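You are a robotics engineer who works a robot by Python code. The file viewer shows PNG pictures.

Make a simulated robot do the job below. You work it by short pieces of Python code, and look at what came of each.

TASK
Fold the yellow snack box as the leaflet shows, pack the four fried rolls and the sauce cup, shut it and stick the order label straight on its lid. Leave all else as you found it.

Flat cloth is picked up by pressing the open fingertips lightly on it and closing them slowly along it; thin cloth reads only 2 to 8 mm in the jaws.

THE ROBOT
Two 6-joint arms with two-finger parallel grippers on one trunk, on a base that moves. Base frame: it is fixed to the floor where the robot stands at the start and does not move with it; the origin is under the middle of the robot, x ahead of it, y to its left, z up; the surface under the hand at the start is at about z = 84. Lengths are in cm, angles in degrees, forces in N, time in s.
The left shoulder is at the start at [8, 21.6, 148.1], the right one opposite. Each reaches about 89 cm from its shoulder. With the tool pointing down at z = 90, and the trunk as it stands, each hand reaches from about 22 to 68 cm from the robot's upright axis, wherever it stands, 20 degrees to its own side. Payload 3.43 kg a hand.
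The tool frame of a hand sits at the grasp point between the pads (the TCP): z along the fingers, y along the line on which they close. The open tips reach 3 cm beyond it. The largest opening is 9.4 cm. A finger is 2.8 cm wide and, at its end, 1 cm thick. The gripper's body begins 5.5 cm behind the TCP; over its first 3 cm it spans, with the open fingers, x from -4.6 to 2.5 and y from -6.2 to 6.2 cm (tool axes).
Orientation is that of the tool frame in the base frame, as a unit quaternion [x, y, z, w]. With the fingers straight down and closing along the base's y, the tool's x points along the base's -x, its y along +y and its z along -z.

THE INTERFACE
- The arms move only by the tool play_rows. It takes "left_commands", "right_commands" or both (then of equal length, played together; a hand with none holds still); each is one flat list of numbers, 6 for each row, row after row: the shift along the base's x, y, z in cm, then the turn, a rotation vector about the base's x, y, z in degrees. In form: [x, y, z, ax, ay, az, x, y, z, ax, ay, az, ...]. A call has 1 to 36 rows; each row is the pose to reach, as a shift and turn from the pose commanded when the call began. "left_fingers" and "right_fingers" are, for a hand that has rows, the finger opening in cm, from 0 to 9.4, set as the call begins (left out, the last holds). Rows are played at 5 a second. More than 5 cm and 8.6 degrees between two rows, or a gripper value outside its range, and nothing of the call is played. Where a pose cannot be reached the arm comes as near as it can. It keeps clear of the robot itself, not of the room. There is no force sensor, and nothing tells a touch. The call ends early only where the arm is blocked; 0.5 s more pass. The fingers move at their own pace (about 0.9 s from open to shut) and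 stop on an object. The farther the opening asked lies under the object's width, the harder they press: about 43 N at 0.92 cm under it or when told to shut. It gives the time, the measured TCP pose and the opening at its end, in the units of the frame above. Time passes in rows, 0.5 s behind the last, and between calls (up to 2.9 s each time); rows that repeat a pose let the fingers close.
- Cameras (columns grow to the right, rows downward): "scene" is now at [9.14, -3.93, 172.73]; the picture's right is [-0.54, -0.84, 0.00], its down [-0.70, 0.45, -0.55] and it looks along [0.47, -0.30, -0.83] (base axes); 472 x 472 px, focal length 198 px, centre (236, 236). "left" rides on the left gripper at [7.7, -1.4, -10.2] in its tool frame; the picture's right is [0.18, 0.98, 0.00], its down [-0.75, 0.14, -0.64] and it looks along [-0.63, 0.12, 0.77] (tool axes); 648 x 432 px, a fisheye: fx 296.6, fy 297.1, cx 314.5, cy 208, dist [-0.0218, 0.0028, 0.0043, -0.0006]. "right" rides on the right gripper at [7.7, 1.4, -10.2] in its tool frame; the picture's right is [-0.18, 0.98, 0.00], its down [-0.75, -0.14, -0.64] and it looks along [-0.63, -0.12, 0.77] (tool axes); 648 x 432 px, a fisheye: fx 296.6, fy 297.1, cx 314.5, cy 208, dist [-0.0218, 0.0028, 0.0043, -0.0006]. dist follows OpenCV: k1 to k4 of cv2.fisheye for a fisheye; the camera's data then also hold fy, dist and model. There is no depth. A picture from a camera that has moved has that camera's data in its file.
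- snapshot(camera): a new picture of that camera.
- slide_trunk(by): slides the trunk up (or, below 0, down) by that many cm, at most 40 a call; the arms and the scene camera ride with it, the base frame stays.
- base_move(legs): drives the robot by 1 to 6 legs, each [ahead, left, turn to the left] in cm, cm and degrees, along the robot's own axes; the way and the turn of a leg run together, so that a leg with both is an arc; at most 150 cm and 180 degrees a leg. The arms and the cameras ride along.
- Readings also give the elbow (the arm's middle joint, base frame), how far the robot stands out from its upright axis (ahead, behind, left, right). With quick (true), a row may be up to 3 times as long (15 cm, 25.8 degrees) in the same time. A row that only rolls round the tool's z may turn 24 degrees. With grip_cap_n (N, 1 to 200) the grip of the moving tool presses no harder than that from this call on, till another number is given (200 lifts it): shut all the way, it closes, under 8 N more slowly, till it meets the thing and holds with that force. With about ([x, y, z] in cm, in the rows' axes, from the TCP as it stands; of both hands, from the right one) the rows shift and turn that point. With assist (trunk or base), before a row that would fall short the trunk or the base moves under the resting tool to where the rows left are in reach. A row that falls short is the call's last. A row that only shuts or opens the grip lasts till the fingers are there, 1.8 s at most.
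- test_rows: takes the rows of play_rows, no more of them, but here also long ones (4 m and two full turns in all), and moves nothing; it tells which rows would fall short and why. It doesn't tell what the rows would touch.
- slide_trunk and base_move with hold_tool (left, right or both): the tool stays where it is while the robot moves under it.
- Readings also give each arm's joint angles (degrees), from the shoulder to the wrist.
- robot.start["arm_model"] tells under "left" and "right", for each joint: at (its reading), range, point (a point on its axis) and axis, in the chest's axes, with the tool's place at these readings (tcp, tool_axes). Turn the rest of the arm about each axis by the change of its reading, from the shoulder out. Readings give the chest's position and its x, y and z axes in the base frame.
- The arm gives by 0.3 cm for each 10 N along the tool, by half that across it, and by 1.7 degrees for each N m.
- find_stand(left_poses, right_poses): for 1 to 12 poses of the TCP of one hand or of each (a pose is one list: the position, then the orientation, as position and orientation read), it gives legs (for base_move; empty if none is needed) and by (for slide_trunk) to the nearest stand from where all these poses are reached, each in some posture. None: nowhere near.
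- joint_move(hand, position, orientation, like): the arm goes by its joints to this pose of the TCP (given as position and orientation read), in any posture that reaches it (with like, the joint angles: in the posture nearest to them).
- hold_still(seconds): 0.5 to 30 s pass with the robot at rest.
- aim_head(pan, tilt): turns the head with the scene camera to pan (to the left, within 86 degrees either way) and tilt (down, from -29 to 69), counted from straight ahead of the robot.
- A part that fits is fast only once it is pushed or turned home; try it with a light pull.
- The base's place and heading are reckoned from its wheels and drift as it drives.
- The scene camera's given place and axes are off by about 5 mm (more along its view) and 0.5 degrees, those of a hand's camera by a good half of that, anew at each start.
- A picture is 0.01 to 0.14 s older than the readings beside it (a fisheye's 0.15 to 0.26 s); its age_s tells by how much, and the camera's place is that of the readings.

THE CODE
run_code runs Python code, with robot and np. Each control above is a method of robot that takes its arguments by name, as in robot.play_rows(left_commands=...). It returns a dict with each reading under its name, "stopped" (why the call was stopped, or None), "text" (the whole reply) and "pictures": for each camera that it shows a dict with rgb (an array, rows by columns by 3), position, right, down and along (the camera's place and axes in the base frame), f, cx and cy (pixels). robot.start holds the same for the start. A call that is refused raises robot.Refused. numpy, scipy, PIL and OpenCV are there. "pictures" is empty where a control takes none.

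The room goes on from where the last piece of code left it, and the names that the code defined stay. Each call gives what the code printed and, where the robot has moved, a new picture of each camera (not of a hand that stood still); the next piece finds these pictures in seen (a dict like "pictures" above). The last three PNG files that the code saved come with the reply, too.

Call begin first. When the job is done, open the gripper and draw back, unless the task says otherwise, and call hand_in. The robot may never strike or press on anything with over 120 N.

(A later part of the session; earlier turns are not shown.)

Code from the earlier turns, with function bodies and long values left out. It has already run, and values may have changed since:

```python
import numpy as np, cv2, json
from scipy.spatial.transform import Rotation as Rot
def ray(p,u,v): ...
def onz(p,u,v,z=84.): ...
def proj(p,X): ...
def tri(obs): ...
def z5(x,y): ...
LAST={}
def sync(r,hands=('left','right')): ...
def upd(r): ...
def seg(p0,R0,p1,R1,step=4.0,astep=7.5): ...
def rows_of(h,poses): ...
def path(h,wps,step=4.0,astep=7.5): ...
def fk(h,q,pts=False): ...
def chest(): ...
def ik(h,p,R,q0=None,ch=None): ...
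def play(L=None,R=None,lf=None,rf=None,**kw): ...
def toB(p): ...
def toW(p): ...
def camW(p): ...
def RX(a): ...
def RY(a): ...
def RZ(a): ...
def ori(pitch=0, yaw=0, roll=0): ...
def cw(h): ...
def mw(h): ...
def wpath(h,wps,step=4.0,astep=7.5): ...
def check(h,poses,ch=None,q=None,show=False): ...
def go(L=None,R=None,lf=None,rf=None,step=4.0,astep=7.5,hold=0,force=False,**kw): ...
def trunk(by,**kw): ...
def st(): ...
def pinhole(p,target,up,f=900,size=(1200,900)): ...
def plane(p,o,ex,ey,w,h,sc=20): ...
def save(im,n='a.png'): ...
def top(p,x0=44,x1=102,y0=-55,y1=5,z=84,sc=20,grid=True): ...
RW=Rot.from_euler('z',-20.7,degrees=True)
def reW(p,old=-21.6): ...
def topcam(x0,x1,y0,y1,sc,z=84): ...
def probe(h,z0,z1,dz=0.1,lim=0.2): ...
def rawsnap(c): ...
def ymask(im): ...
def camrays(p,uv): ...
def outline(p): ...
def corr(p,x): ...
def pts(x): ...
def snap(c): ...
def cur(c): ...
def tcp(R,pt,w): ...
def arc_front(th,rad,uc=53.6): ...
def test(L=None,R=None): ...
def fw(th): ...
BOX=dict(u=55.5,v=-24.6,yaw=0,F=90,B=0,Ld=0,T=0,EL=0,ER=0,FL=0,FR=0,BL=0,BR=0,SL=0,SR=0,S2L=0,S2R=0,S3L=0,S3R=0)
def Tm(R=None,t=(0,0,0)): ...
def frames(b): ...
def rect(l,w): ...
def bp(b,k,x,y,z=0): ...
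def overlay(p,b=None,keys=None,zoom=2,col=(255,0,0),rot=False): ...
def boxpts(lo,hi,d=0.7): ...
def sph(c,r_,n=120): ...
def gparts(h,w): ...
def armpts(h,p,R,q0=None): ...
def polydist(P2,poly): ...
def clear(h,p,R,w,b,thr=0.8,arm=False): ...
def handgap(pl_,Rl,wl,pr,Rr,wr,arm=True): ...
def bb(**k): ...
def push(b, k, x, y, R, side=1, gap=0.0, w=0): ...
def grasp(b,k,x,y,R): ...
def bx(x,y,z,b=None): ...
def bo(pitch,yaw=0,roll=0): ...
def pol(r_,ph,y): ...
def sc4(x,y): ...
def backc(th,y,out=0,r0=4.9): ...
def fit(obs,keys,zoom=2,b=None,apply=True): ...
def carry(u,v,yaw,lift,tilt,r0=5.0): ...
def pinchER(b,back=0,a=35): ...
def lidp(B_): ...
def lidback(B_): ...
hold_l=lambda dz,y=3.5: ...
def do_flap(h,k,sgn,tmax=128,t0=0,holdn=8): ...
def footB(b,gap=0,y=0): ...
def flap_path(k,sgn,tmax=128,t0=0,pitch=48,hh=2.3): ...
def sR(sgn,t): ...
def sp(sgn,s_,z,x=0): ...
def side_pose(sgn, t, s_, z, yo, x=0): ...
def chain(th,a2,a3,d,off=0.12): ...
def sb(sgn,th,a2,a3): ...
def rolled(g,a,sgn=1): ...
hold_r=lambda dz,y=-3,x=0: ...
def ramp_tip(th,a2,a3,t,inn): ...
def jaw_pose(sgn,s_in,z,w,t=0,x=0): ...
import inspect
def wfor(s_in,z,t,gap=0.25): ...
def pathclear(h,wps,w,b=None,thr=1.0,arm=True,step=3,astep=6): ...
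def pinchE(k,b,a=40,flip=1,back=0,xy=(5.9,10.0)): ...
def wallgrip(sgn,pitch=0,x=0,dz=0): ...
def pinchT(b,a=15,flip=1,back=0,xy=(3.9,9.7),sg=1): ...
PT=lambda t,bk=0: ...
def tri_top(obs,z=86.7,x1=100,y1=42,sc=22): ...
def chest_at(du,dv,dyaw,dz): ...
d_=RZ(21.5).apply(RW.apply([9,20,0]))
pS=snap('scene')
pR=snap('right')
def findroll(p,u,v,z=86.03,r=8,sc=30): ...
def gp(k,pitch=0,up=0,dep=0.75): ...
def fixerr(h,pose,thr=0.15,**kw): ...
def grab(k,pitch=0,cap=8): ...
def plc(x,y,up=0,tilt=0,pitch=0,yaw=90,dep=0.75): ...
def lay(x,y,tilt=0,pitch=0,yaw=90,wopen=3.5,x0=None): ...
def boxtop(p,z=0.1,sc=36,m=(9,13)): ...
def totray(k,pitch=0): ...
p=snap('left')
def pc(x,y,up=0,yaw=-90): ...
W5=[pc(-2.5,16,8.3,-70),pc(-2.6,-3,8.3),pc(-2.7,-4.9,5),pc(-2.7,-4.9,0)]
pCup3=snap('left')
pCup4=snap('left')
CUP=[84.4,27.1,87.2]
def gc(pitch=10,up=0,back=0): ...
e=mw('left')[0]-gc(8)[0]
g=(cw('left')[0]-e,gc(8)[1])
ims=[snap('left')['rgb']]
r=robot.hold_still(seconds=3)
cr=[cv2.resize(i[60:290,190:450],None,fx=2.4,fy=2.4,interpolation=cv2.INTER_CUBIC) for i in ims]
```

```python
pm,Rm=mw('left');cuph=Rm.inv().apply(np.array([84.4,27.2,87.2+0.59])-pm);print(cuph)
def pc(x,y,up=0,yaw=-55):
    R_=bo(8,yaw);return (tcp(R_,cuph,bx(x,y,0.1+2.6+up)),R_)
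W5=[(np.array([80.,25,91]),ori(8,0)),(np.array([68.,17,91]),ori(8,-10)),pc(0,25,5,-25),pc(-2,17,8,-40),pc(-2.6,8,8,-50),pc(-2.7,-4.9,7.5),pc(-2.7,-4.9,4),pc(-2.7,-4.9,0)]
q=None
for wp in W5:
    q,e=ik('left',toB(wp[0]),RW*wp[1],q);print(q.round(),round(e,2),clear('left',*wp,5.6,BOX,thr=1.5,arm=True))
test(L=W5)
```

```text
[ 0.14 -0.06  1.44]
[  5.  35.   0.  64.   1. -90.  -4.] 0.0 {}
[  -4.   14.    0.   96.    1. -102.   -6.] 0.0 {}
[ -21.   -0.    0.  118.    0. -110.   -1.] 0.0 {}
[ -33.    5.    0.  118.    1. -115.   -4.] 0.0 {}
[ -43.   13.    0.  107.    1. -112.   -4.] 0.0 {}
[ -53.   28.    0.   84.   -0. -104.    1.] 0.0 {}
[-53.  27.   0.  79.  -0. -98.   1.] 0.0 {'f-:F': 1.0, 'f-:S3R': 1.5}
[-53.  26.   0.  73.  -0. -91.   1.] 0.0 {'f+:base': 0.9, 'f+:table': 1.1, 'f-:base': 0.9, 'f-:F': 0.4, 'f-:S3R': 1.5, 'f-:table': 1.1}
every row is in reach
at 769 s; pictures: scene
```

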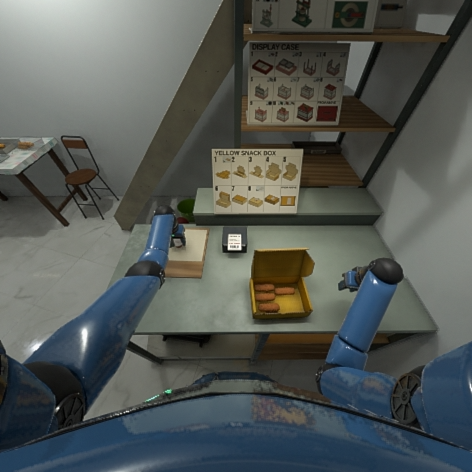

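```python
go(L=W5[:2],step=1.2,astep=3);st()
assert LAST['left_grip_width']>4.6
go(L=W5[2:4],step=1.2,astep=3);st()
assert LAST['left_grip_width']>4.6
go(L=W5[4:6]+[pc(-2.6,-4.8,4.5)],step=1.2,astep=3,hold=2);st()
pL=snap('left');save(overlay(pL,zoom=2),'a.png');save(boxtop(pL,1.57),'b.png')
```

```text
left [67.87 16.92 90.66] err [-0.13 -0.08 -0.34] [ 0.05 -0.08  0.12] z [ 0.14 -0.02 -0.99] y [0.17 0.99 0.  ] w 4.78 q [-3.7, 13.7, 0.0, 96.0, 0.8, -101.6, -5.3]
right [ 56.3  -42.42  97.14] err [-0.08 -0.07  0.06] [0. 0. 0.] z [ 0.26 -0.04 -0.96] y [0.17 0.99 0.  ] w 2.94 q [32.1, 4.9, 0.0, 118.8, 6.4, -109.7, -20.1]
t 773.2 chest [ 13.51  -0.76 138.16]
left [53.34 -0.73 96.02] err [-0.42 -0.05 -0.28] [-0.16 -0.21  0.27] z [ 0.11 -0.09 -0.99] y [ 0.61  0.79 -0.  ] w 4.78 q [-33.2, 4.5, 0.0, 118.3, 0.4, -114.5, -3.2]
right [ 56.32 -42.44  97.13] err [-0.06 -0.1   0.05] [0. 0. 0.] z [ 0.26 -0.04 -0.96] y [0.17 0.99 0.  ] w 2.94 q [32.1, 4.9, 0.0, 118.9, 6.4, -109.7, -20.1]
t 778.0 chest [ 13.53  -0.8  138.16]
left [ 53.82 -22.43  92.51] err [-0.26  0.05 -0.29] [ 0.03 -0.13  0.22] z [ 0.09 -0.11 -0.99] y [0.79 0.61 0.  ] w 4.78 q [-52.9, 26.4, 0.0, 80.3, -0.4, -98.6, 1.1]
right [ 56.31 -42.43  97.13] err [-0.06 -0.09  0.05] [0. 0. 0.] z [ 0.26 -0.04 -0.96] y [0.17 0.99 0.  ] w 2.94 q [32.1, 4.9, 0.0, 118.9, 6.4, -109.7, -20.1]
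t 782.8 chest [ 13.53  -0.78 138.16]
at 783 s; pictures: scene, left, a.png, b.png
```

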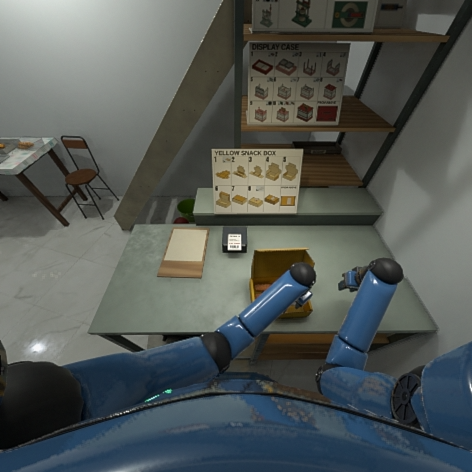

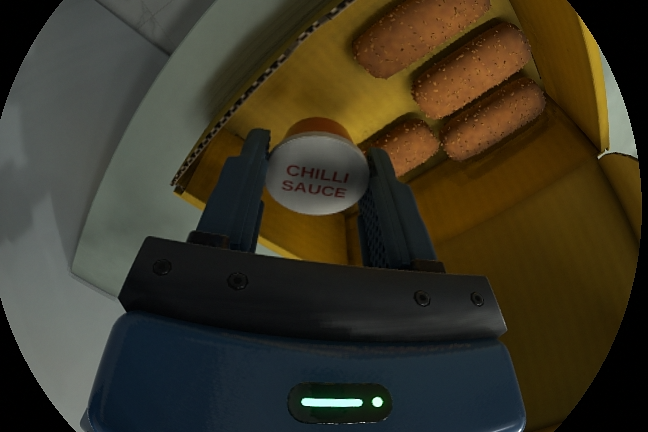

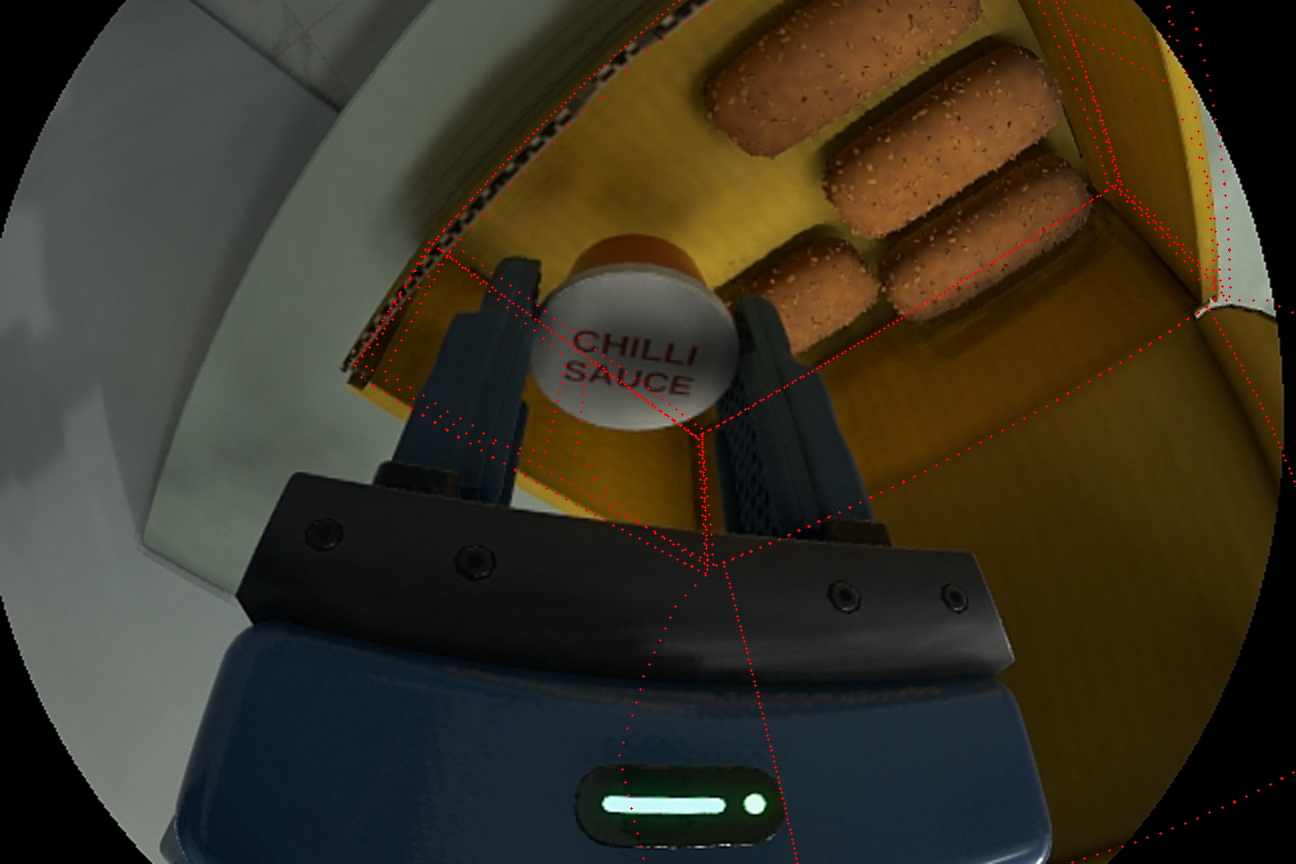

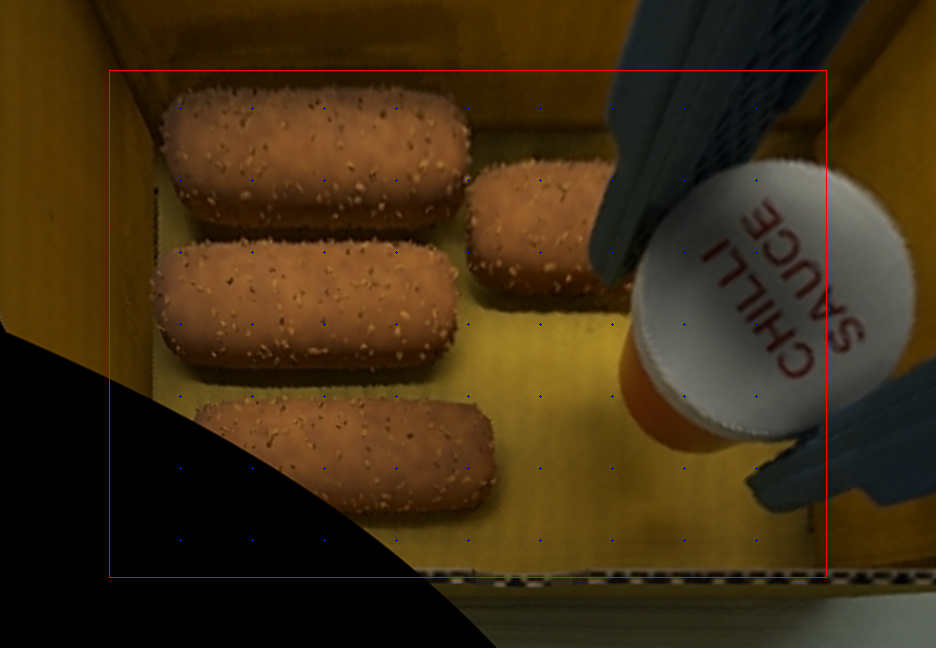

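```python
off=cw('left')[0]-mw('left')[0]
tg=pc(-2.6,-4.9,0.0)
go(L=[(tg[0]+off+[0,0,1.2],tg[1])],step=0.8,hold=1);st()
off=cw('left')[0]-mw('left')[0]
g=(tg[0]+off,tg[1])
go(L=[g],step=0.3,hold=2);st()
go(L=[g],lf=5.6,hold=4)
go(L=[(g[0]+[0,0,2.5],g[1]),pc(-2.5,-4,8.3),pc(-2.6,4,8.6,-60)],step=1.2,hold=2);st()
pL=snap('left');save(boxtop(pL,1.57),'b.png');save(overlay(pL,zoom=2),'a.png')
```

```text
left [ 54.1  -22.54  89.43] err [-0.25  0.1  -0.36] [ 0.03 -0.13  0.22] z [ 0.09 -0.11 -0.99] y [0.79 0.61 0.  ] w 4.78 q [-52.6, 26.1, 0.0, 75.3, -0.3, -93.3, 0.9]
right [ 56.31 -42.42  97.13] err [-0.07 -0.08  0.05] [0. 0. 0.] z [ 0.26 -0.04 -0.96] y [0.17 0.99 0.  ] w 2.94 q [32.1, 4.9, 0.0, 118.9, 6.4, -109.7, -20.1]
t 784.0 chest [ 13.54  -0.77 138.16]
left [ 54.05 -22.77  88.43] err [-0.29 -0.08 -0.23] [ 0.03 -0.13  0.22] z [ 0.09 -0.11 -0.99] y [0.79 0.61 0.  ] w 4.78 q [-52.7, 26.2, 0.0, 73.1, -0.4, -91.2, 1.0]
right [ 56.31 -42.42  97.14] err [-0.07 -0.08  0.06] [0. 0. 0.] z [ 0.26 -0.04 -0.96] y [0.17 0.99 0.  ] w 2.94 q [32.1, 4.9, 0.0, 118.9, 6.4, -109.7, -20.1]
t 785.3 chest [ 13.52  -0.77 138.16]
left [ 53.58 -13.92  96.55] err [-0.15 -0.22 -0.35] [-0.11  0.06  0.29] z [ 0.07 -0.12 -0.99] y [ 0.84  0.54 -0.  ] w 5.6 q [-46.1, 17.7, 0.0, 101.2, 1.7, -110.9, -9.9]
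right [ 56.3  -42.41  97.15] err [-0.07 -0.06  0.07] [0. 0. 0.] z [ 0.26 -0.04 -0.96] y [0.17 0.99 0.  ] w 2.94 q [32.1, 4.9, 0.0, 118.9, 6.4, -109.7, -20.1]
t 790.2 chest [ 13.51  -0.74 138.16]
at 790 s; pictures: scene, left, b.png, a.png
```

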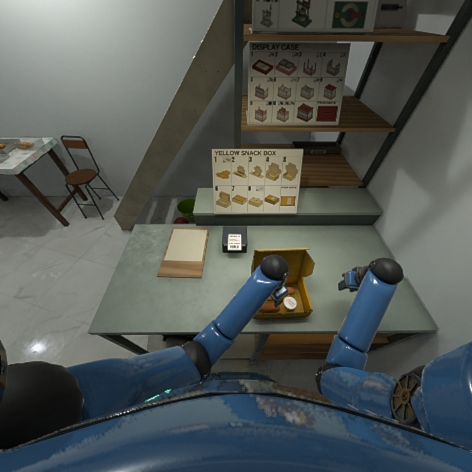

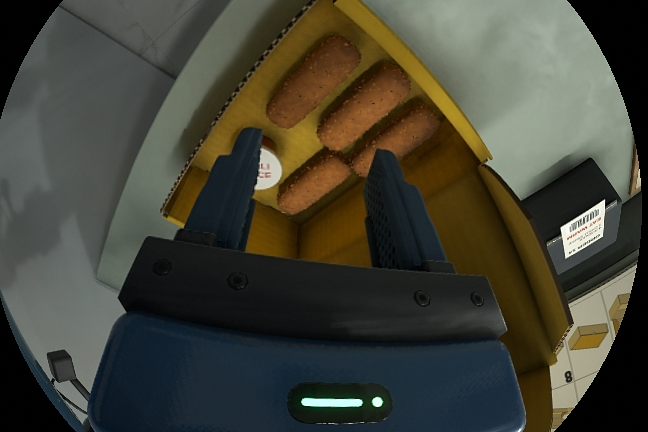

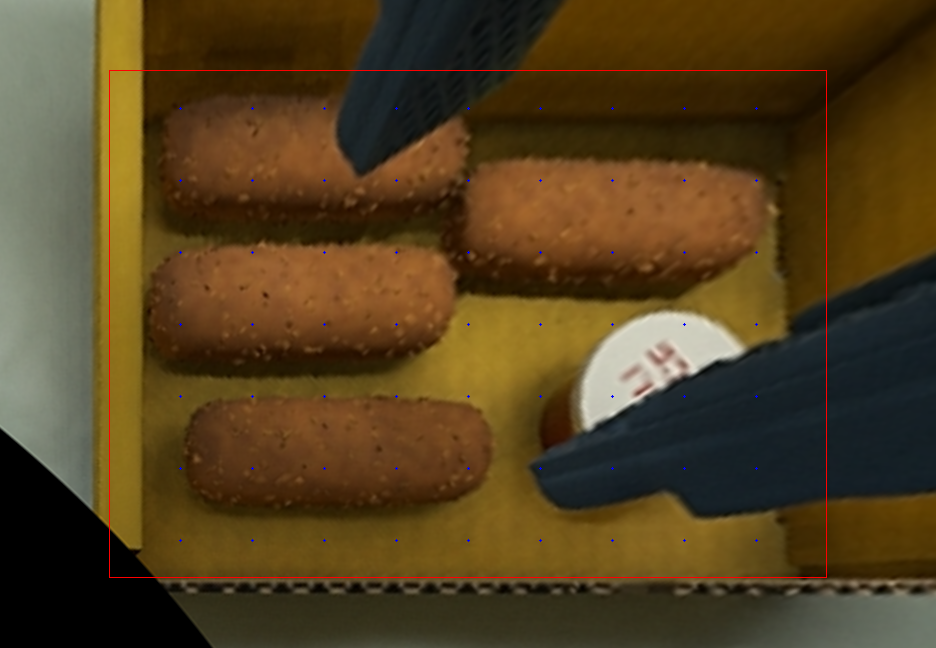

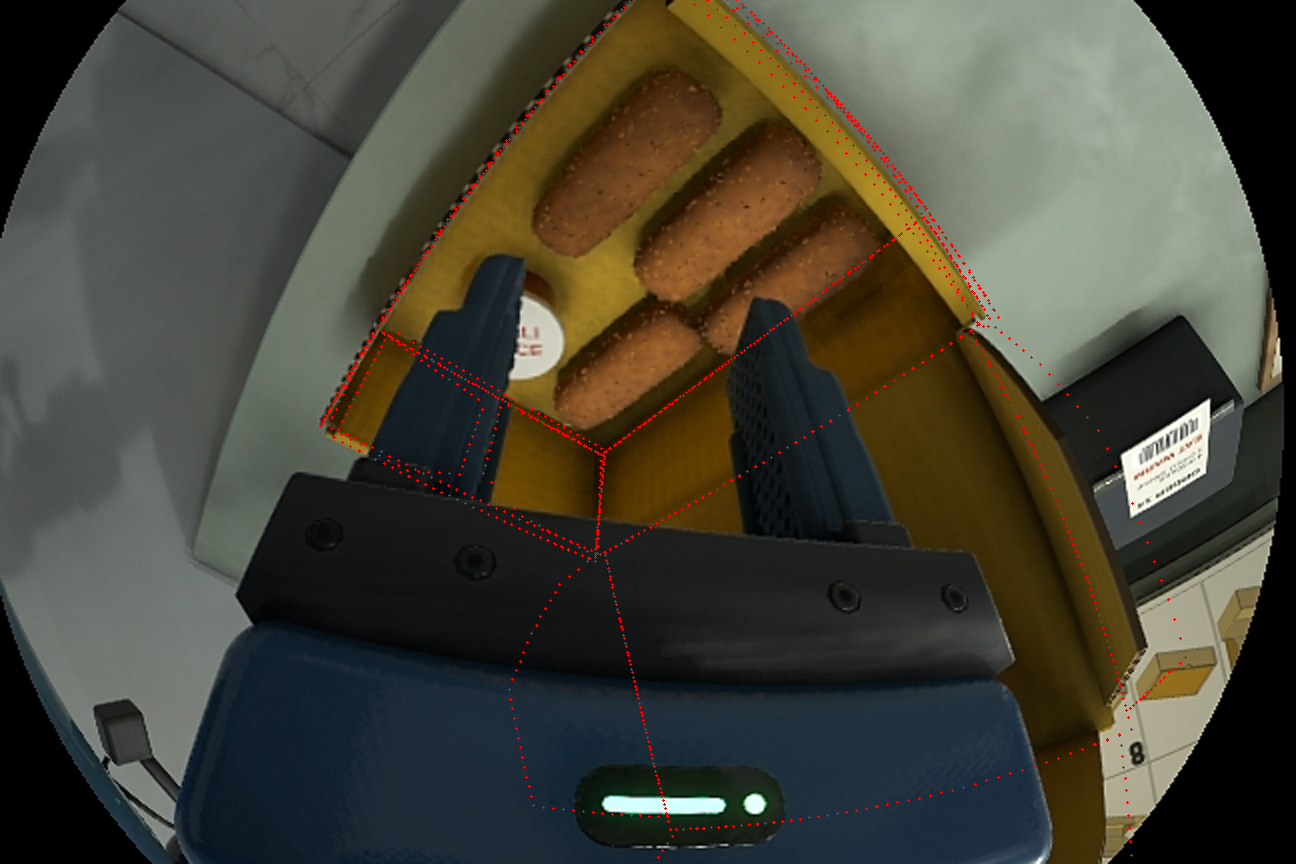

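```python
go(L=[pc(-3,17,9,-35),(np.array([55.,3,98]),ori(18,0))],step=2.5)
r=robot.hold_still(seconds=0.5);upd(r);sync(r)
trunk(6,hold_tool='both')
d_=RZ(21.4).apply(RW.apply([-10.5,-17,0]));print(d_)
r=robot.base_move(legs=[[float(d_[0]),float(d_[1]),0]],hold_tool='both');upd(r);sync(r);print(r['stopped'],r['robot x, y, heading'])
go(L=[(np.array([51.,-4,101]),ori(20,-25))],R=[(np.array([51.,-33,101]),ori(20,25))],lf=8,rf=8,step=2.5,hold=3);st()
pL=snap('left');pR=snap('right');pS=snap('scene')
save(overlay(pL,zoom=2),'a.png');save(overlay(pR,zoom=2),'b.png');save(overlay(pS,zoom=4)[700:1600,500:1500],'c.png')
```

```text
0 [ -44.   16.    0.  105.    1. -113.   -8.] 0.0
1 [ -42.   13.    0.  109.    1. -114.   -6.] 0.0
2 [ -41.   11.    0.  112.    1. -115.   -4.] 0.0
3 [ -39.    9.    0.  115.    0. -115.   -1.] 0.21
4 [ -37.    6.    0.  118.   -0. -115.    0.] 0.43
5 [ -34.    4.    0.  121.   -0. -115.    2.] 0.62
6 [ -34.    4.    0.  122.   -2. -115.    7.] 0.16
7 [ -33.    3.    0.  123.   -4. -114.   12.] 0.0
8 [ -33.    2.    0.  123.   -6. -113.   18.] 0.0
9 [ -33.    1.    0.  124.   -8. -111.   23.] 0.0
10 [ -33.    1.    0.  125.  -10. -110.   28.] 0.0
Traceback (most recent call last):
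  File "code154", line 1, in <module>
    go(L=[pc(-3,17,9,-35),(np.array([55.,3,98]),ori(18,0))],step=2.5)
    ~~^^^^^^^^^^^^^^^^^^^^^^^^^^^^^^^^^^^^^^^^^^^^^^^^^^^^^^^^^^^^^^^
  File "code7", line 28, in go
    check(h,x,show=True);raise RuntimeError('unreachable %s %.2f jump %.0f'%(h,e,j))
                         ^^^^^^^^^^^^^^^^^^^^^^^^^^^^^^^^^^^^^^^^^^^^^^^^^^^^^^^^^^^
RuntimeError: unreachable left 0.62 jump 5
at 790 s; pictures: none, as the robot has not moved
```

```python
go(L=[(bx(-3,12,13),bo(16,-45)),(np.array([54.,3,98]),ori(20,0))],step=2.5)
r=robot.hold_still(seconds=0.5);upd(r);sync(r)
trunk(6,hold_tool='both')
d_=RZ(21.4).apply(RW.apply([-10.5,-17,0]));print(d_)
r=robot.base_move(legs=[[float(d_[0]),float(d_[1]),0]],hold_tool='both');upd(r);sync(r);print(r['stopped'],r['robot x, y, heading'])
go(L=[(np.array([51.,-4,101]),ori(20,-25))],R=[(np.array([51.,-33,101]),ori(20,25))],lf=8,rf=8,step=2.5,hold=3);st()
pL=snap('left');pR=snap('right');pS=snap('scene')
save(overlay(pL,zoom=2),'a.png');save(overlay(pR,zoom=2),'b.png');save(overlay(pS,zoom=4)[700:1600,500:1500],'c.png')
```

```text
None [12.42, -5.54, 143.69]
[-10.29 -17.13   0.  ]
None [-3.4, -18.22, -20.9]
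left [ 51.19  -3.84 100.88] err [ 0.19  0.16 -0.12] [-0.11 -0.34  0.14] z [ 0.32 -0.15 -0.94] y [0.42 0.91 0.  ] w 7.98 q [-7.1, 1.2, 0.0, 118.6, 6.2, -100.4, -15.6]
right [ 51.   -33.36 101.04] err [ 0.   -0.36  0.04] [-0.14  0.13  0.11] z [ 0.31  0.14 -0.94] y [-0.42  0.91 -0.  ] w 7.95 q [-6.1, 1.0, 0.0, 119.0, 6.4, -101.0, -16.7]
t 802.0 chest [  3.2  -18.37 143.75]
at 802 s; pictures: scene, right, left, a.png, b.png, c.png
```

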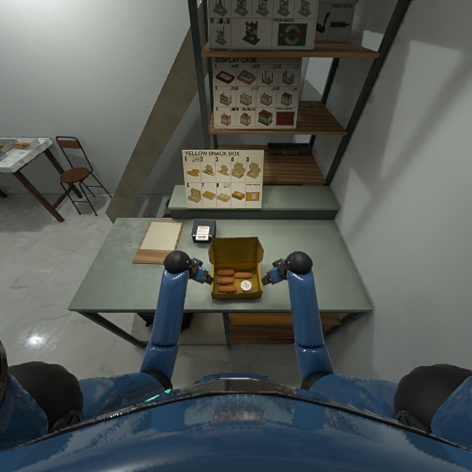

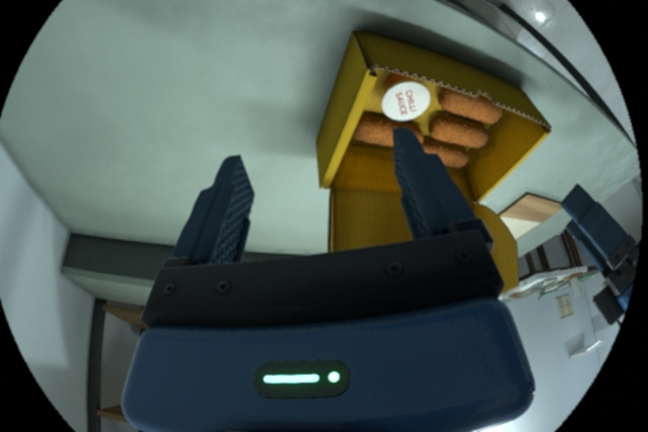

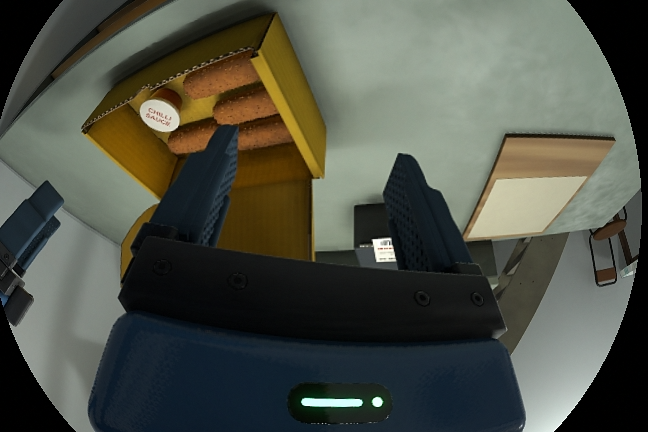

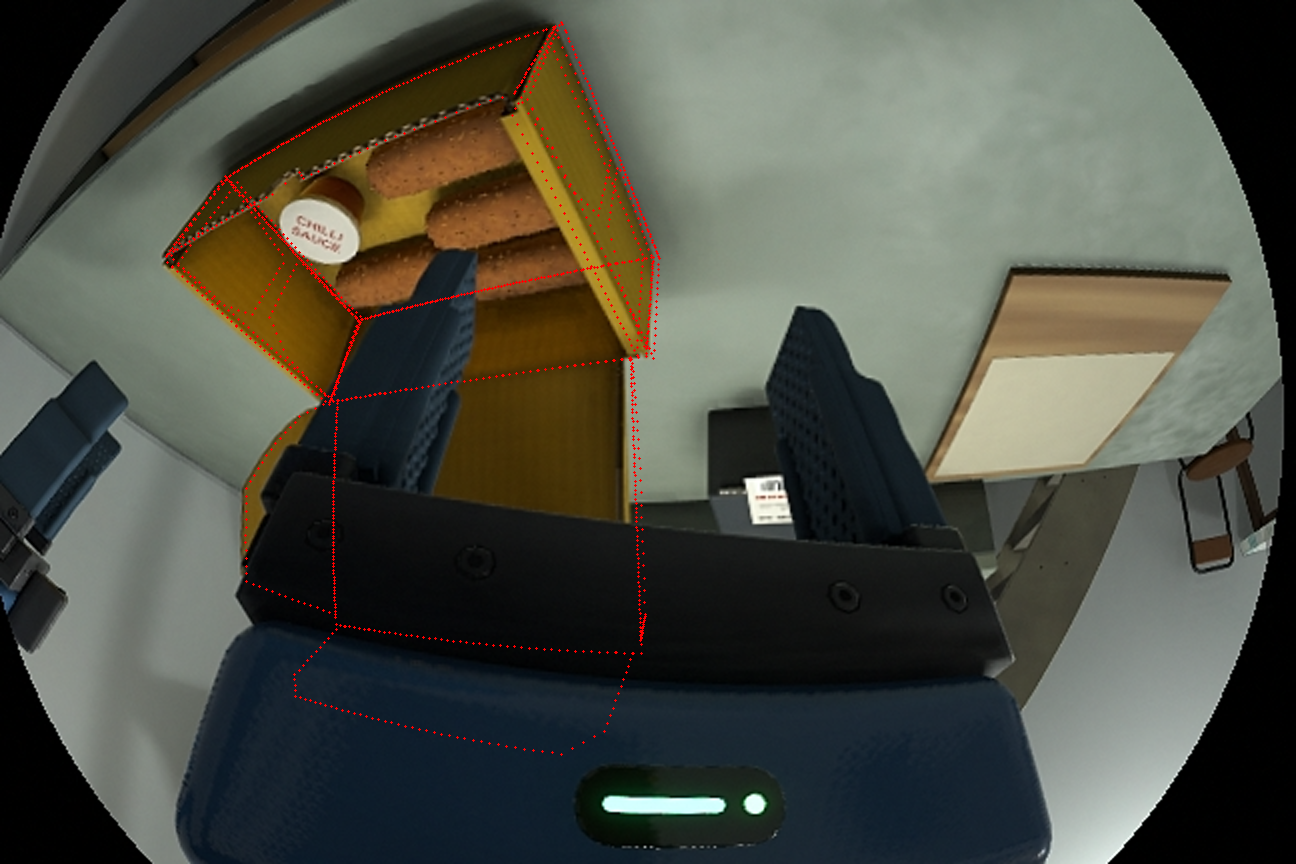

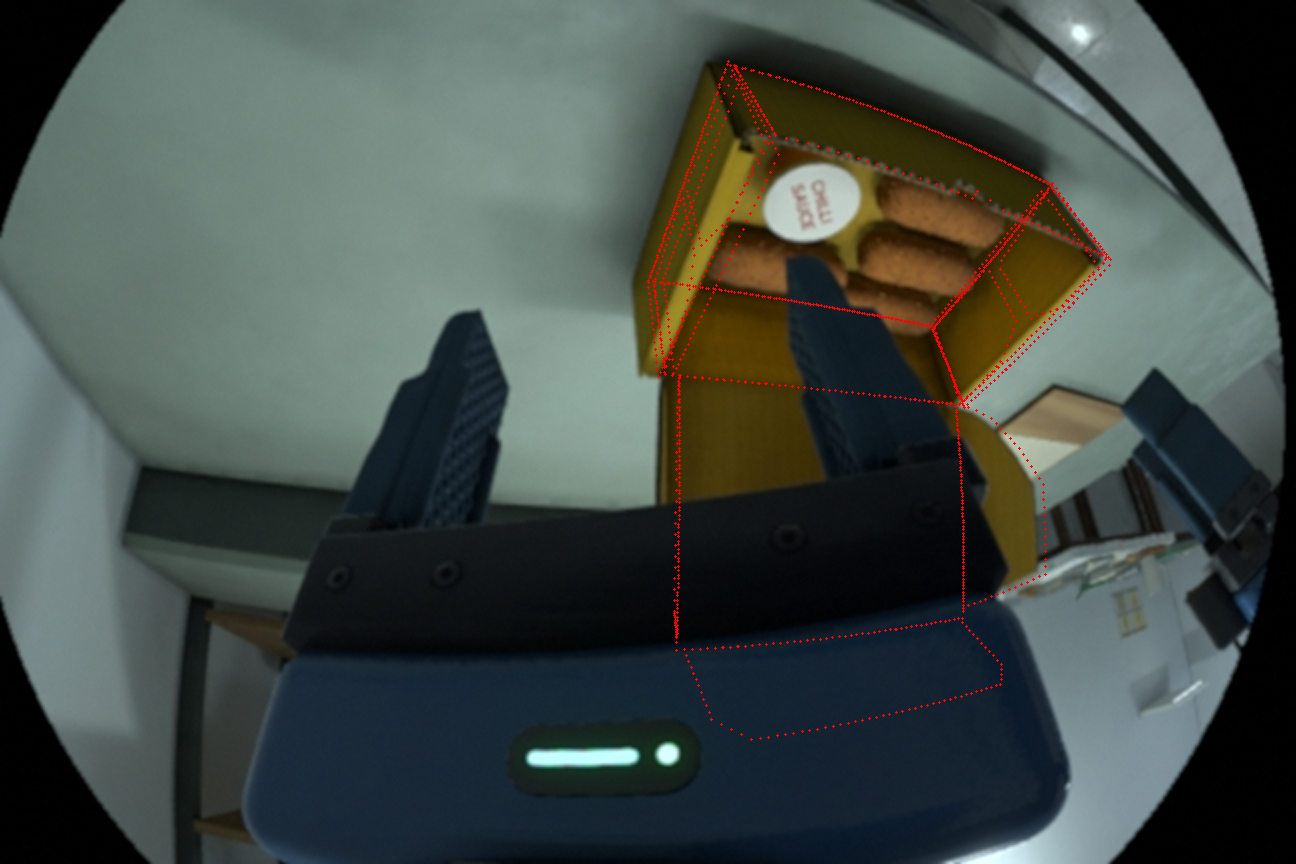

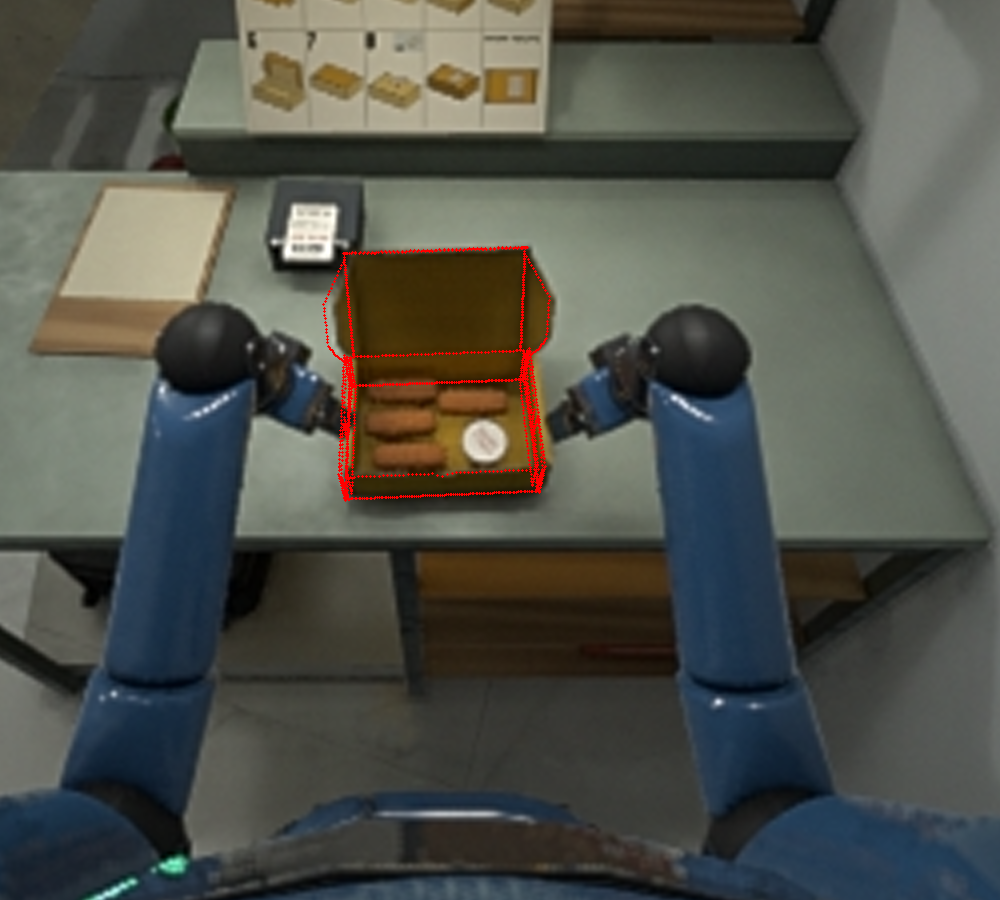

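```python
obs=[(pL,'SL',0,7.25,556,27),(pL,'SL',6.8,7.25,522,112),(pL,'SL',6.8,-7.25,648,355),(pL,'SL',0,-7.25,655,258),(pL,'SR',6.8,-7.25,165,263),(pL,'F',5.8,0,298,172),(pL,'F',(6.8,-10.48),(6.8,-1),420,122),
(pR,'SR',0,-7.25,712,63),(pR,'SR',6.8,-7.25,735,140),(pR,'SR',6.8,7.25,640,376),(pR,'SL',6.8,7.25,1101,261),(pR,'SL',6.8,-7.25,960,402),(pR,'F',5.8,0,966,185),(pR,'F',(6.8,1),(6.8,10.48),850,157),(pR,'EL',5.85,-11.3,1037,572),(pR,'EL',(4.4,-3.6),(5.85,-6),1020,455),(pL,'ER',5.85,11.3,243,570),(pL,'ER',(4.4,3.6),(5.85,6),255,468)]
fit(obs,['u','v','yaw','F','EL','ER','Ld'])
save(overlay(pL,zoom=2),'a.png');save(overlay(pR,zoom=2),'b.png')
```

```text
{'u': 56.67, 'v': -18.12, 'yaw': 2.61, 'F': 84.03, 'EL': 89.06, 'ER': 86.72, 'Ld': -15.14} res [-2.4  0.3 -3.4 -2.9 -1.2  2.7 -1.5  1.3  0.4  1.9 -3.5  1.6  0.9  2.   0.   7.   1.5  4.4  1.1  1.   1.7 -0.8  2.7  2.   1.  -1.1  0.7 -2.  -1.7
 -0.5  2.1  0.4]
at 802 s; pictures: a.png, b.png
```

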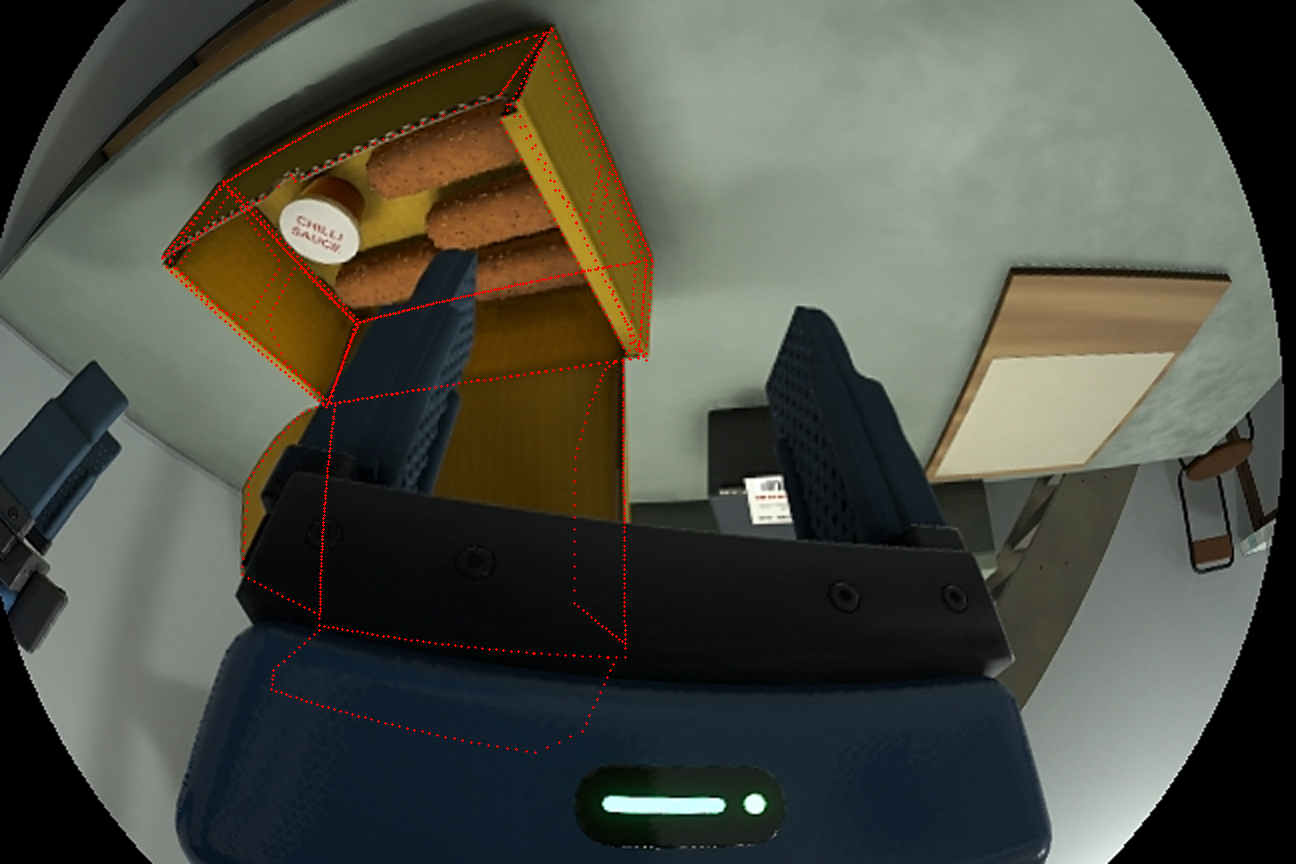

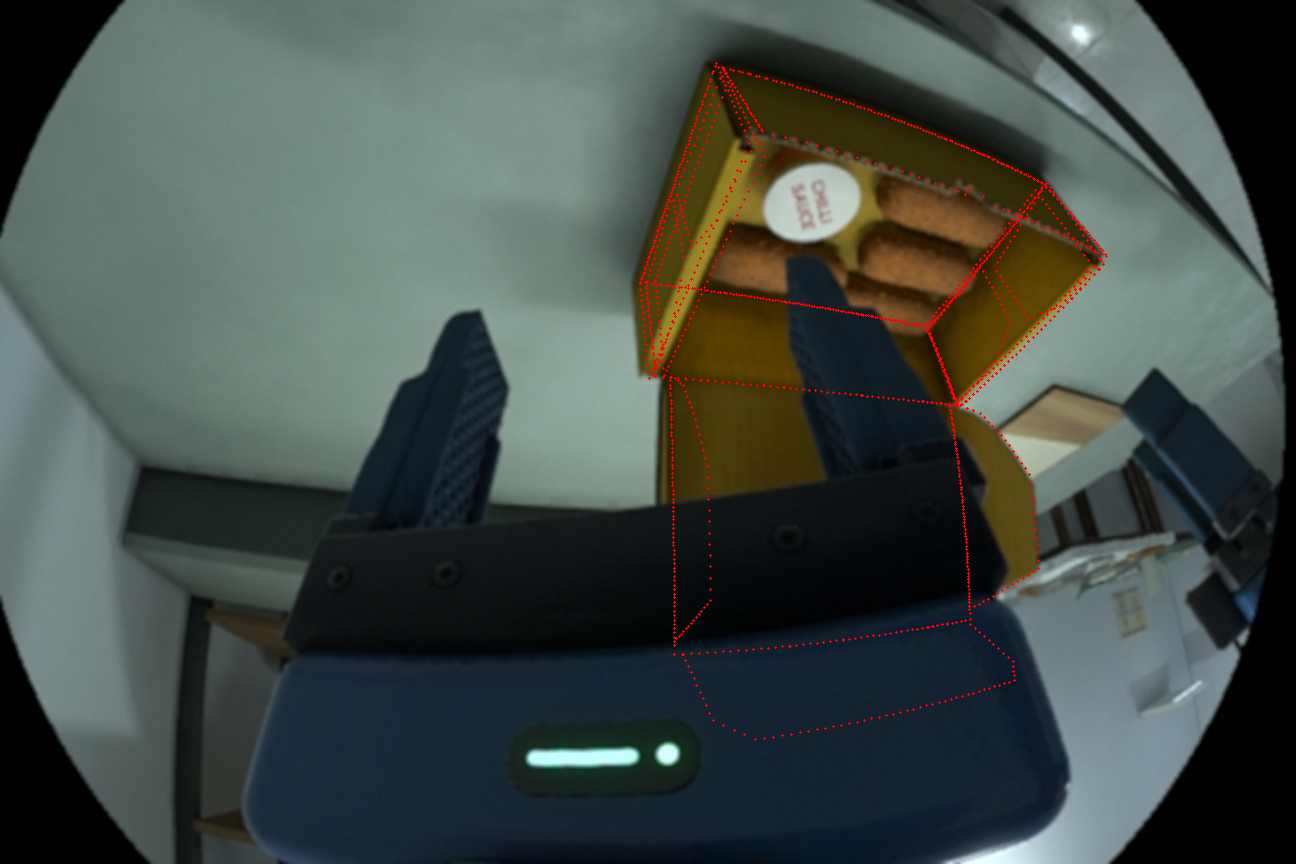

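```python
BOX.update(EL=72,ER=71,Ld=-20)
obs2=obs+[(pL,'EL',(4.4,-3.6),(5.85,-6),620,450),(pR,'ER',(4.4,3.6),(5.85,6),660,460),(pR,'ER',(2.6,1.4),(4.4,3.6),660,410)]
fit(obs2,['u','v','yaw','F','EL','ER','Ld'])
save(overlay(pS,zoom=4)[850:1250,750:1150].repeat(2,0).repeat(2,1),'c.png')
```

```text
{'u': 56.68, 'v': -18.13, 'yaw': 2.61, 'F': 83.91, 'EL': 73.99, 'ER': 68.21, 'Ld': -19.03} res [-2.5  0.5 -3.5 -2.7 -1.3  2.8 -1.6  1.4  0.5  2.  -3.5  1.6  0.8  1.8  0.1  6.8  1.6  4.3  1.2  0.9  1.8 -0.9  2.8  1.9  1.  -1.1  1.8  0.8 -0.9
 -1.1  4.7  0.1 -0.2 -0.7  1.4]
at 802 s; pictures: c.png
```

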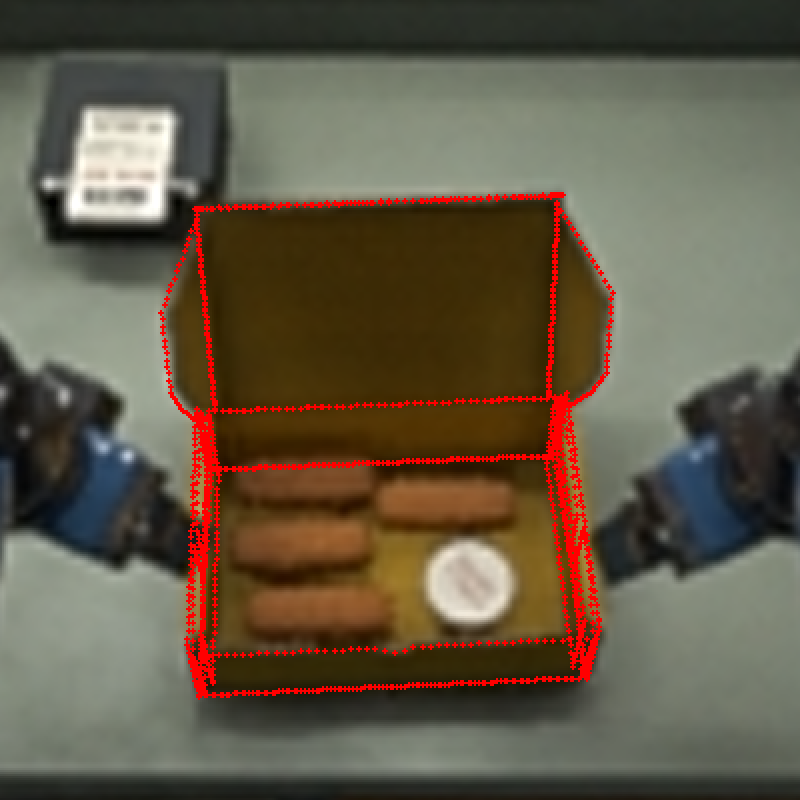

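```python
BOX.update(EL=73,ER=69)
def stopF(gap=0.1,tilt=50):
    R_=bo(tilt,90);return (tcp(R_,[0,0,3],bx(-7.6-1.0-gap,-9.0,1.9)),R_)
g=stopF();print(g[0],ik('right',toB(g[0]),RW*g[1],[10,30,0,60,40,-90,-60]),clear('right',*g,0,BOX,thr=2.5,arm=True))
def lidb(Ld,T=58): return bb(Ld=Ld,T=T,EL=np.interp(Ld,[15,45],[73,87]),ER=np.interp(Ld,[15,45],[69,87]))
for a,xy in ((15,(4.4,9.8)),(5,(4.2,9.9))):
  q=[13,22,0,73,79,-91,53]
  for Ld in (-19,0,20,40,55,65,72):
    b=lidb(Ld);p_,R_=pinchT(b,a,1,0,xy);q,e=ik('left',toB(p_),RW*R_,q)
    cl={k:v for k,v in clear('left',p_,R_,0.2,b,thr=1.5,arm=True).items() if not(k[0]=='f' and k.endswith(':T'))}
    print(a,Ld,p_.round(1),q.round().astype(int).tolist(),round(e,2),cl,{k:v for k,v in clear('right',*g,0,b,thr=2).items() if k[-2:] in(':T','Ld','ER')})
```

```text
[ 48.5  -29.81  87.98] (array([   8.27,    5.68,    0.  ,   78.48,   48.98,  -94.55, -101.54]), np.float64(1.4162974111553856e-08)) {'f+:base': 1.7, 'f+:F': 0.9, 'f+:FR': 0.9, 'f+:SR': 1.4, 'f+:S2R': 2.1, 'f+:S3R': 1.8, 'f+:table': 1.0, 'f-:base': 0.9, 'f-:F': -0.0, 'f-:FR': -0.0, 'f-:SR': 0.1, 'f-:S2R': 1.2, 'f-:S3R': 0.6, 'f-:table': 1.0, 'cam:table': 2.3}
15 -19 [ 64.7  -8.  107.6] [10, 24, 0, 72, 78, -89, 55] 0.0 {} {}
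15 0 [ 59.2  -8.2 107.2] [11, 12, 0, 86, 82, -86, 39] 0.0 {} {}
15 20 [ 53.9  -8.4 104.8] [12, 3, 0, 90, 87, -85, 14] 0.0 {} {}
15 40 [ 49.7  -8.6 100.8] [13, -2, 0, 86, 93, -86, -16] 0.0 {} {}
15 55 [47.7 -8.7 97. ] [14, -2, 0, 76, 96, -89, -40] 0.0 {} {}
15 65 [46.9 -8.8 94.2] [14, 0, 0, 66, 98, -92, -57] 0.0 {} {'f-:ER': 2.0}
15 72 [46.6 -8.8 92.1] [14, 3, 0, 57, 98, -95, -70] 0.0 {'f+:F': 0.6, 'f+:FL': 0.8, 'f+:SL': 1.0, 'f+:S2L': 1.2, 'f+:S3L': 1.2, 'body:table': 0.9, 'wrist:table': 0.7, 'arm:table': 1.2} {'f-:ER': 1.8}
5 -19 [ 64.8  -7.8 107.4] [10, 29, 0, 58, 86, -94, 47] 0.0 {} {}
5 0 [ 59.4  -8.1 107.1] [11, 18, 0, 74, 88, -94, 33] 0.0 {} {}
5 20 [ 54.1  -8.3 104.8] [12, 9, 0, 81, 89, -95, 11] 0.0 {} {}
5 40 [ 49.9  -8.5 100.8] [13, 4, 0, 80, 90, -96, -15] 0.0 {} {}
5 55 [47.8 -8.6 97. ] [14, 2, 0, 73, 90, -97, -38] 0.0 {} {}
5 65 [47.  -8.7 94.3] [14, 4, 0, 66, 90, -98, -54] 0.0 {} {'f-:ER': 2.0}
5 72 [46.7 -8.7 92.3] [14, 6, 0, 59, 90, -99, -66] 0.0 {'f+:F': 0.6, 'f+:FL': 0.8, 'f+:SL': 1.0, 'f+:S2L': 1.3, 'f+:S3L': 1.3} {'f-:ER': 1.8}
at 802 s; pictures: none, as the robot has not moved
```

```python
g=stopF(0.25,42)
Rw=[(g[0]+[-2,-5,9],g[1]),(g[0]+[-1.5,-0.5,0.5],g[1]),g]
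PT=lambda Ld,bk=0,T=58:pinchT(lidb(Ld,T),10,1,bk,(4.3,9.85))
pre=PT(-19.3,6);R0=cw('left')[1]
Lw=[(np.array([56.,2,105]),Rot.from_rotvec(0.45*(pre[1]*R0.inv()).as_rotvec())*R0),pre]
print(pathclear('right',Rw,0,thr=1.2),pathclear('left',Lw,3.5,thr=2.5));test(L=Lw,R=Rw)
go(R=[cw('right')],L=[cw('left')],rf=0,lf=3.5,hold=2,grip_cap_n=30)
go(L=Lw,R=Rw[:2],step=2.5,astep=8);go(R=Rw[2:],step=0.6,hold=1);st()
pL=snap('left');pR=snap('right')
save(overlay(pL,zoom=2),'a.png');save(overlay(pR,zoom=2),'b.png')
```

```text
{'f+:F': 1.0, 'f+:FR': 1.0, 'f+:table': 1.1, 'f-:base': 1.1, 'f-:F': -0.0, 'f-:FR': -0.1, 'f-:SR': 0.2, 'f-:S2R': 0.8, 'f-:S3R': 0.7, 'f-:table': 1.1} {}
left hand would fall short: row 3, 4 (row 3: joint 5 at its end (1 is at the shoulder); short by 2.0 cm and 12.0 degrees; another posture of the arm reaches the last pose; with assist the robot looks for a place from which the rows are in reach)
0 [  -3.    4.    0.  117.   12. -105.  -13.] 0.0
1 [   1.    7.    0.  114.   17. -108.   -9.] 0.0
2 [   4.   10.    0.  111.   23. -111.   -5.] 0.0
3 [   7.   12.    0.  107.   29. -114.   -1.] 0.0
4 [  10.   15.    0.  103.   34. -115.    3.] 0.1
5 [  13.   17.    0.  100.   40. -115.    8.] 0.52
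6 [  15.   19.    0.   95.   45. -115.   12.] 0.8
7 [  16.   21.    0.   91.   50. -115.   18.] 0.41
8 [  16.   23.    0.   86.   55. -115.   24.] 0.0
9 [  17.   24.    0.   82.   60. -113.   29.] 0.0
10 [  17.   26.    0.   78.   65. -110.   34.] 0.0
11 [  17.   26.    0.   74.   69. -108.   38.] 0.0
12 [  17.   27.    0.   71.   74. -105.   43.] 0.0
13 [  17.   27.    0.   68.   78. -101.   47.] 0.0
14 [ 17.  27.   0.  66.  83. -98.  52.] 0.0
Traceback (most recent call last):
  File "code159", line 8, in <module>
    go(L=Lw,R=Rw[:2],step=2.5,astep=8);go(R=Rw[2:],step=0.6,hold=1);st()
    ~~^^^^^^^^^^^^^^^^^^^^^^^^^^^^^^^^
  File "code7", line 28, in go
    check(h,x,show=True);raise RuntimeError('unreachable %s %.2f jump %.0f'%(h,e,j))
                         ^^^^^^^^^^^^^^^^^^^^^^^^^^^^^^^^^^^^^^^^^^^^^^^^^^^^^^^^^^^
RuntimeError: unreachable left 0.80 jump 6
at 805 s; pictures: scene, right, left
```

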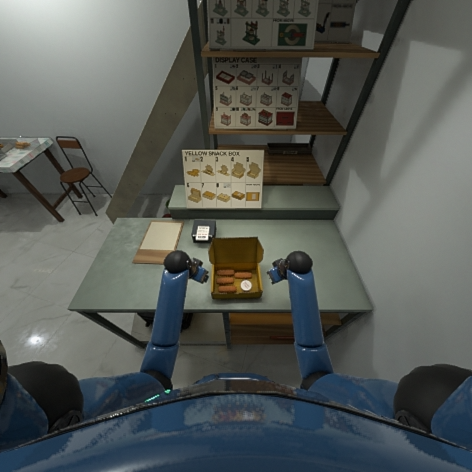

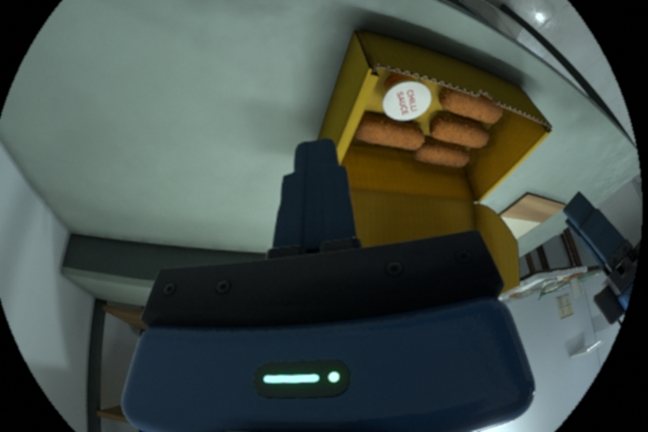

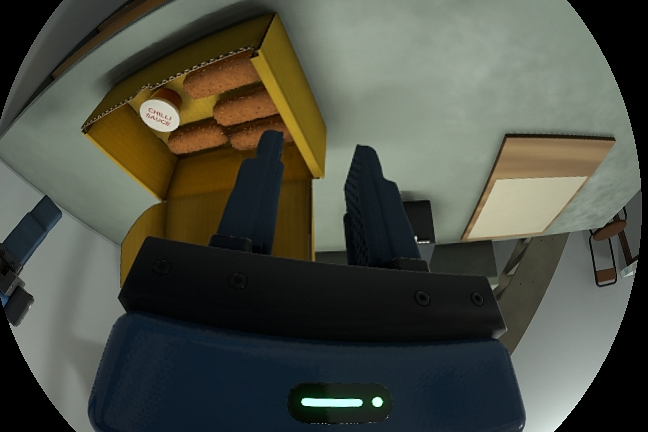

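```python
def stopF(gap=0.25,tilt=48):
    R_=bo(tilt,90);return (tcp(R_,[0,0,3],bx(-7.6-1.0-gap,-9.9,1.9)),R_)
g=stopF()
Rw=[(g[0]+[-2,-5,9],g[1]),(g[0]+[-1.5,-0.5,0.5],g[1]),g]
Lw=[(np.array([54.,0,102]),Rot.from_rotvec(0.5*(pre[1]*R0.inv()).as_rotvec())*R0),pre]
print(pathclear('right',Rw,0,thr=1.2),pathclear('left',Lw,3.5,thr=2.5));test(L=Lw,R=Rw)
go(L=Lw,R=Rw[:2],step=2.5,astep=8);go(R=Rw[2:],step=0.6,hold=1);st()
pL=snap('left');pR=snap('right')
save(overlay(pL,zoom=2),'a.png');save(overlay(pR,zoom=2),'b.png')
```

```text
{'f+:F': 1.2, 'f+:FR': 1.2, 'f+:table': 1.0, 'f-:base': 1.0, 'f-:F': 0.2, 'f-:FR': 0.2, 'f-:SR': 0.4, 'f-:S3R': 1.0, 'f-:table': 1.0} {'f+:EL': 2.3}
every row is in reach
left [ 63.84  -1.9  108.21] err [-0.09  0.13 -0.09] [ 0.24 -0.09 -0.17] z [ 0.15 -0.98 -0.14] y [-0.77 -0.03 -0.64] w 3.54 q [16.8, 27.2, 0.0, 65.5, 82.4, -98.3, 51.5]
right [ 48.39 -30.83  88.09] err [-0.   -0.18  0.03] [-0.   -0.19  0.12] z [-0.03  0.74 -0.67] y [-1.   -0.05 -0.  ] w 0.01 q [9.2, 5.3, 0.0, 80.4, 47.0, -95.7, -101.4]
t 809.9 chest [  3.19 -18.35 143.75]
at 810 s; pictures: scene, right, left, a.png, b.png
```

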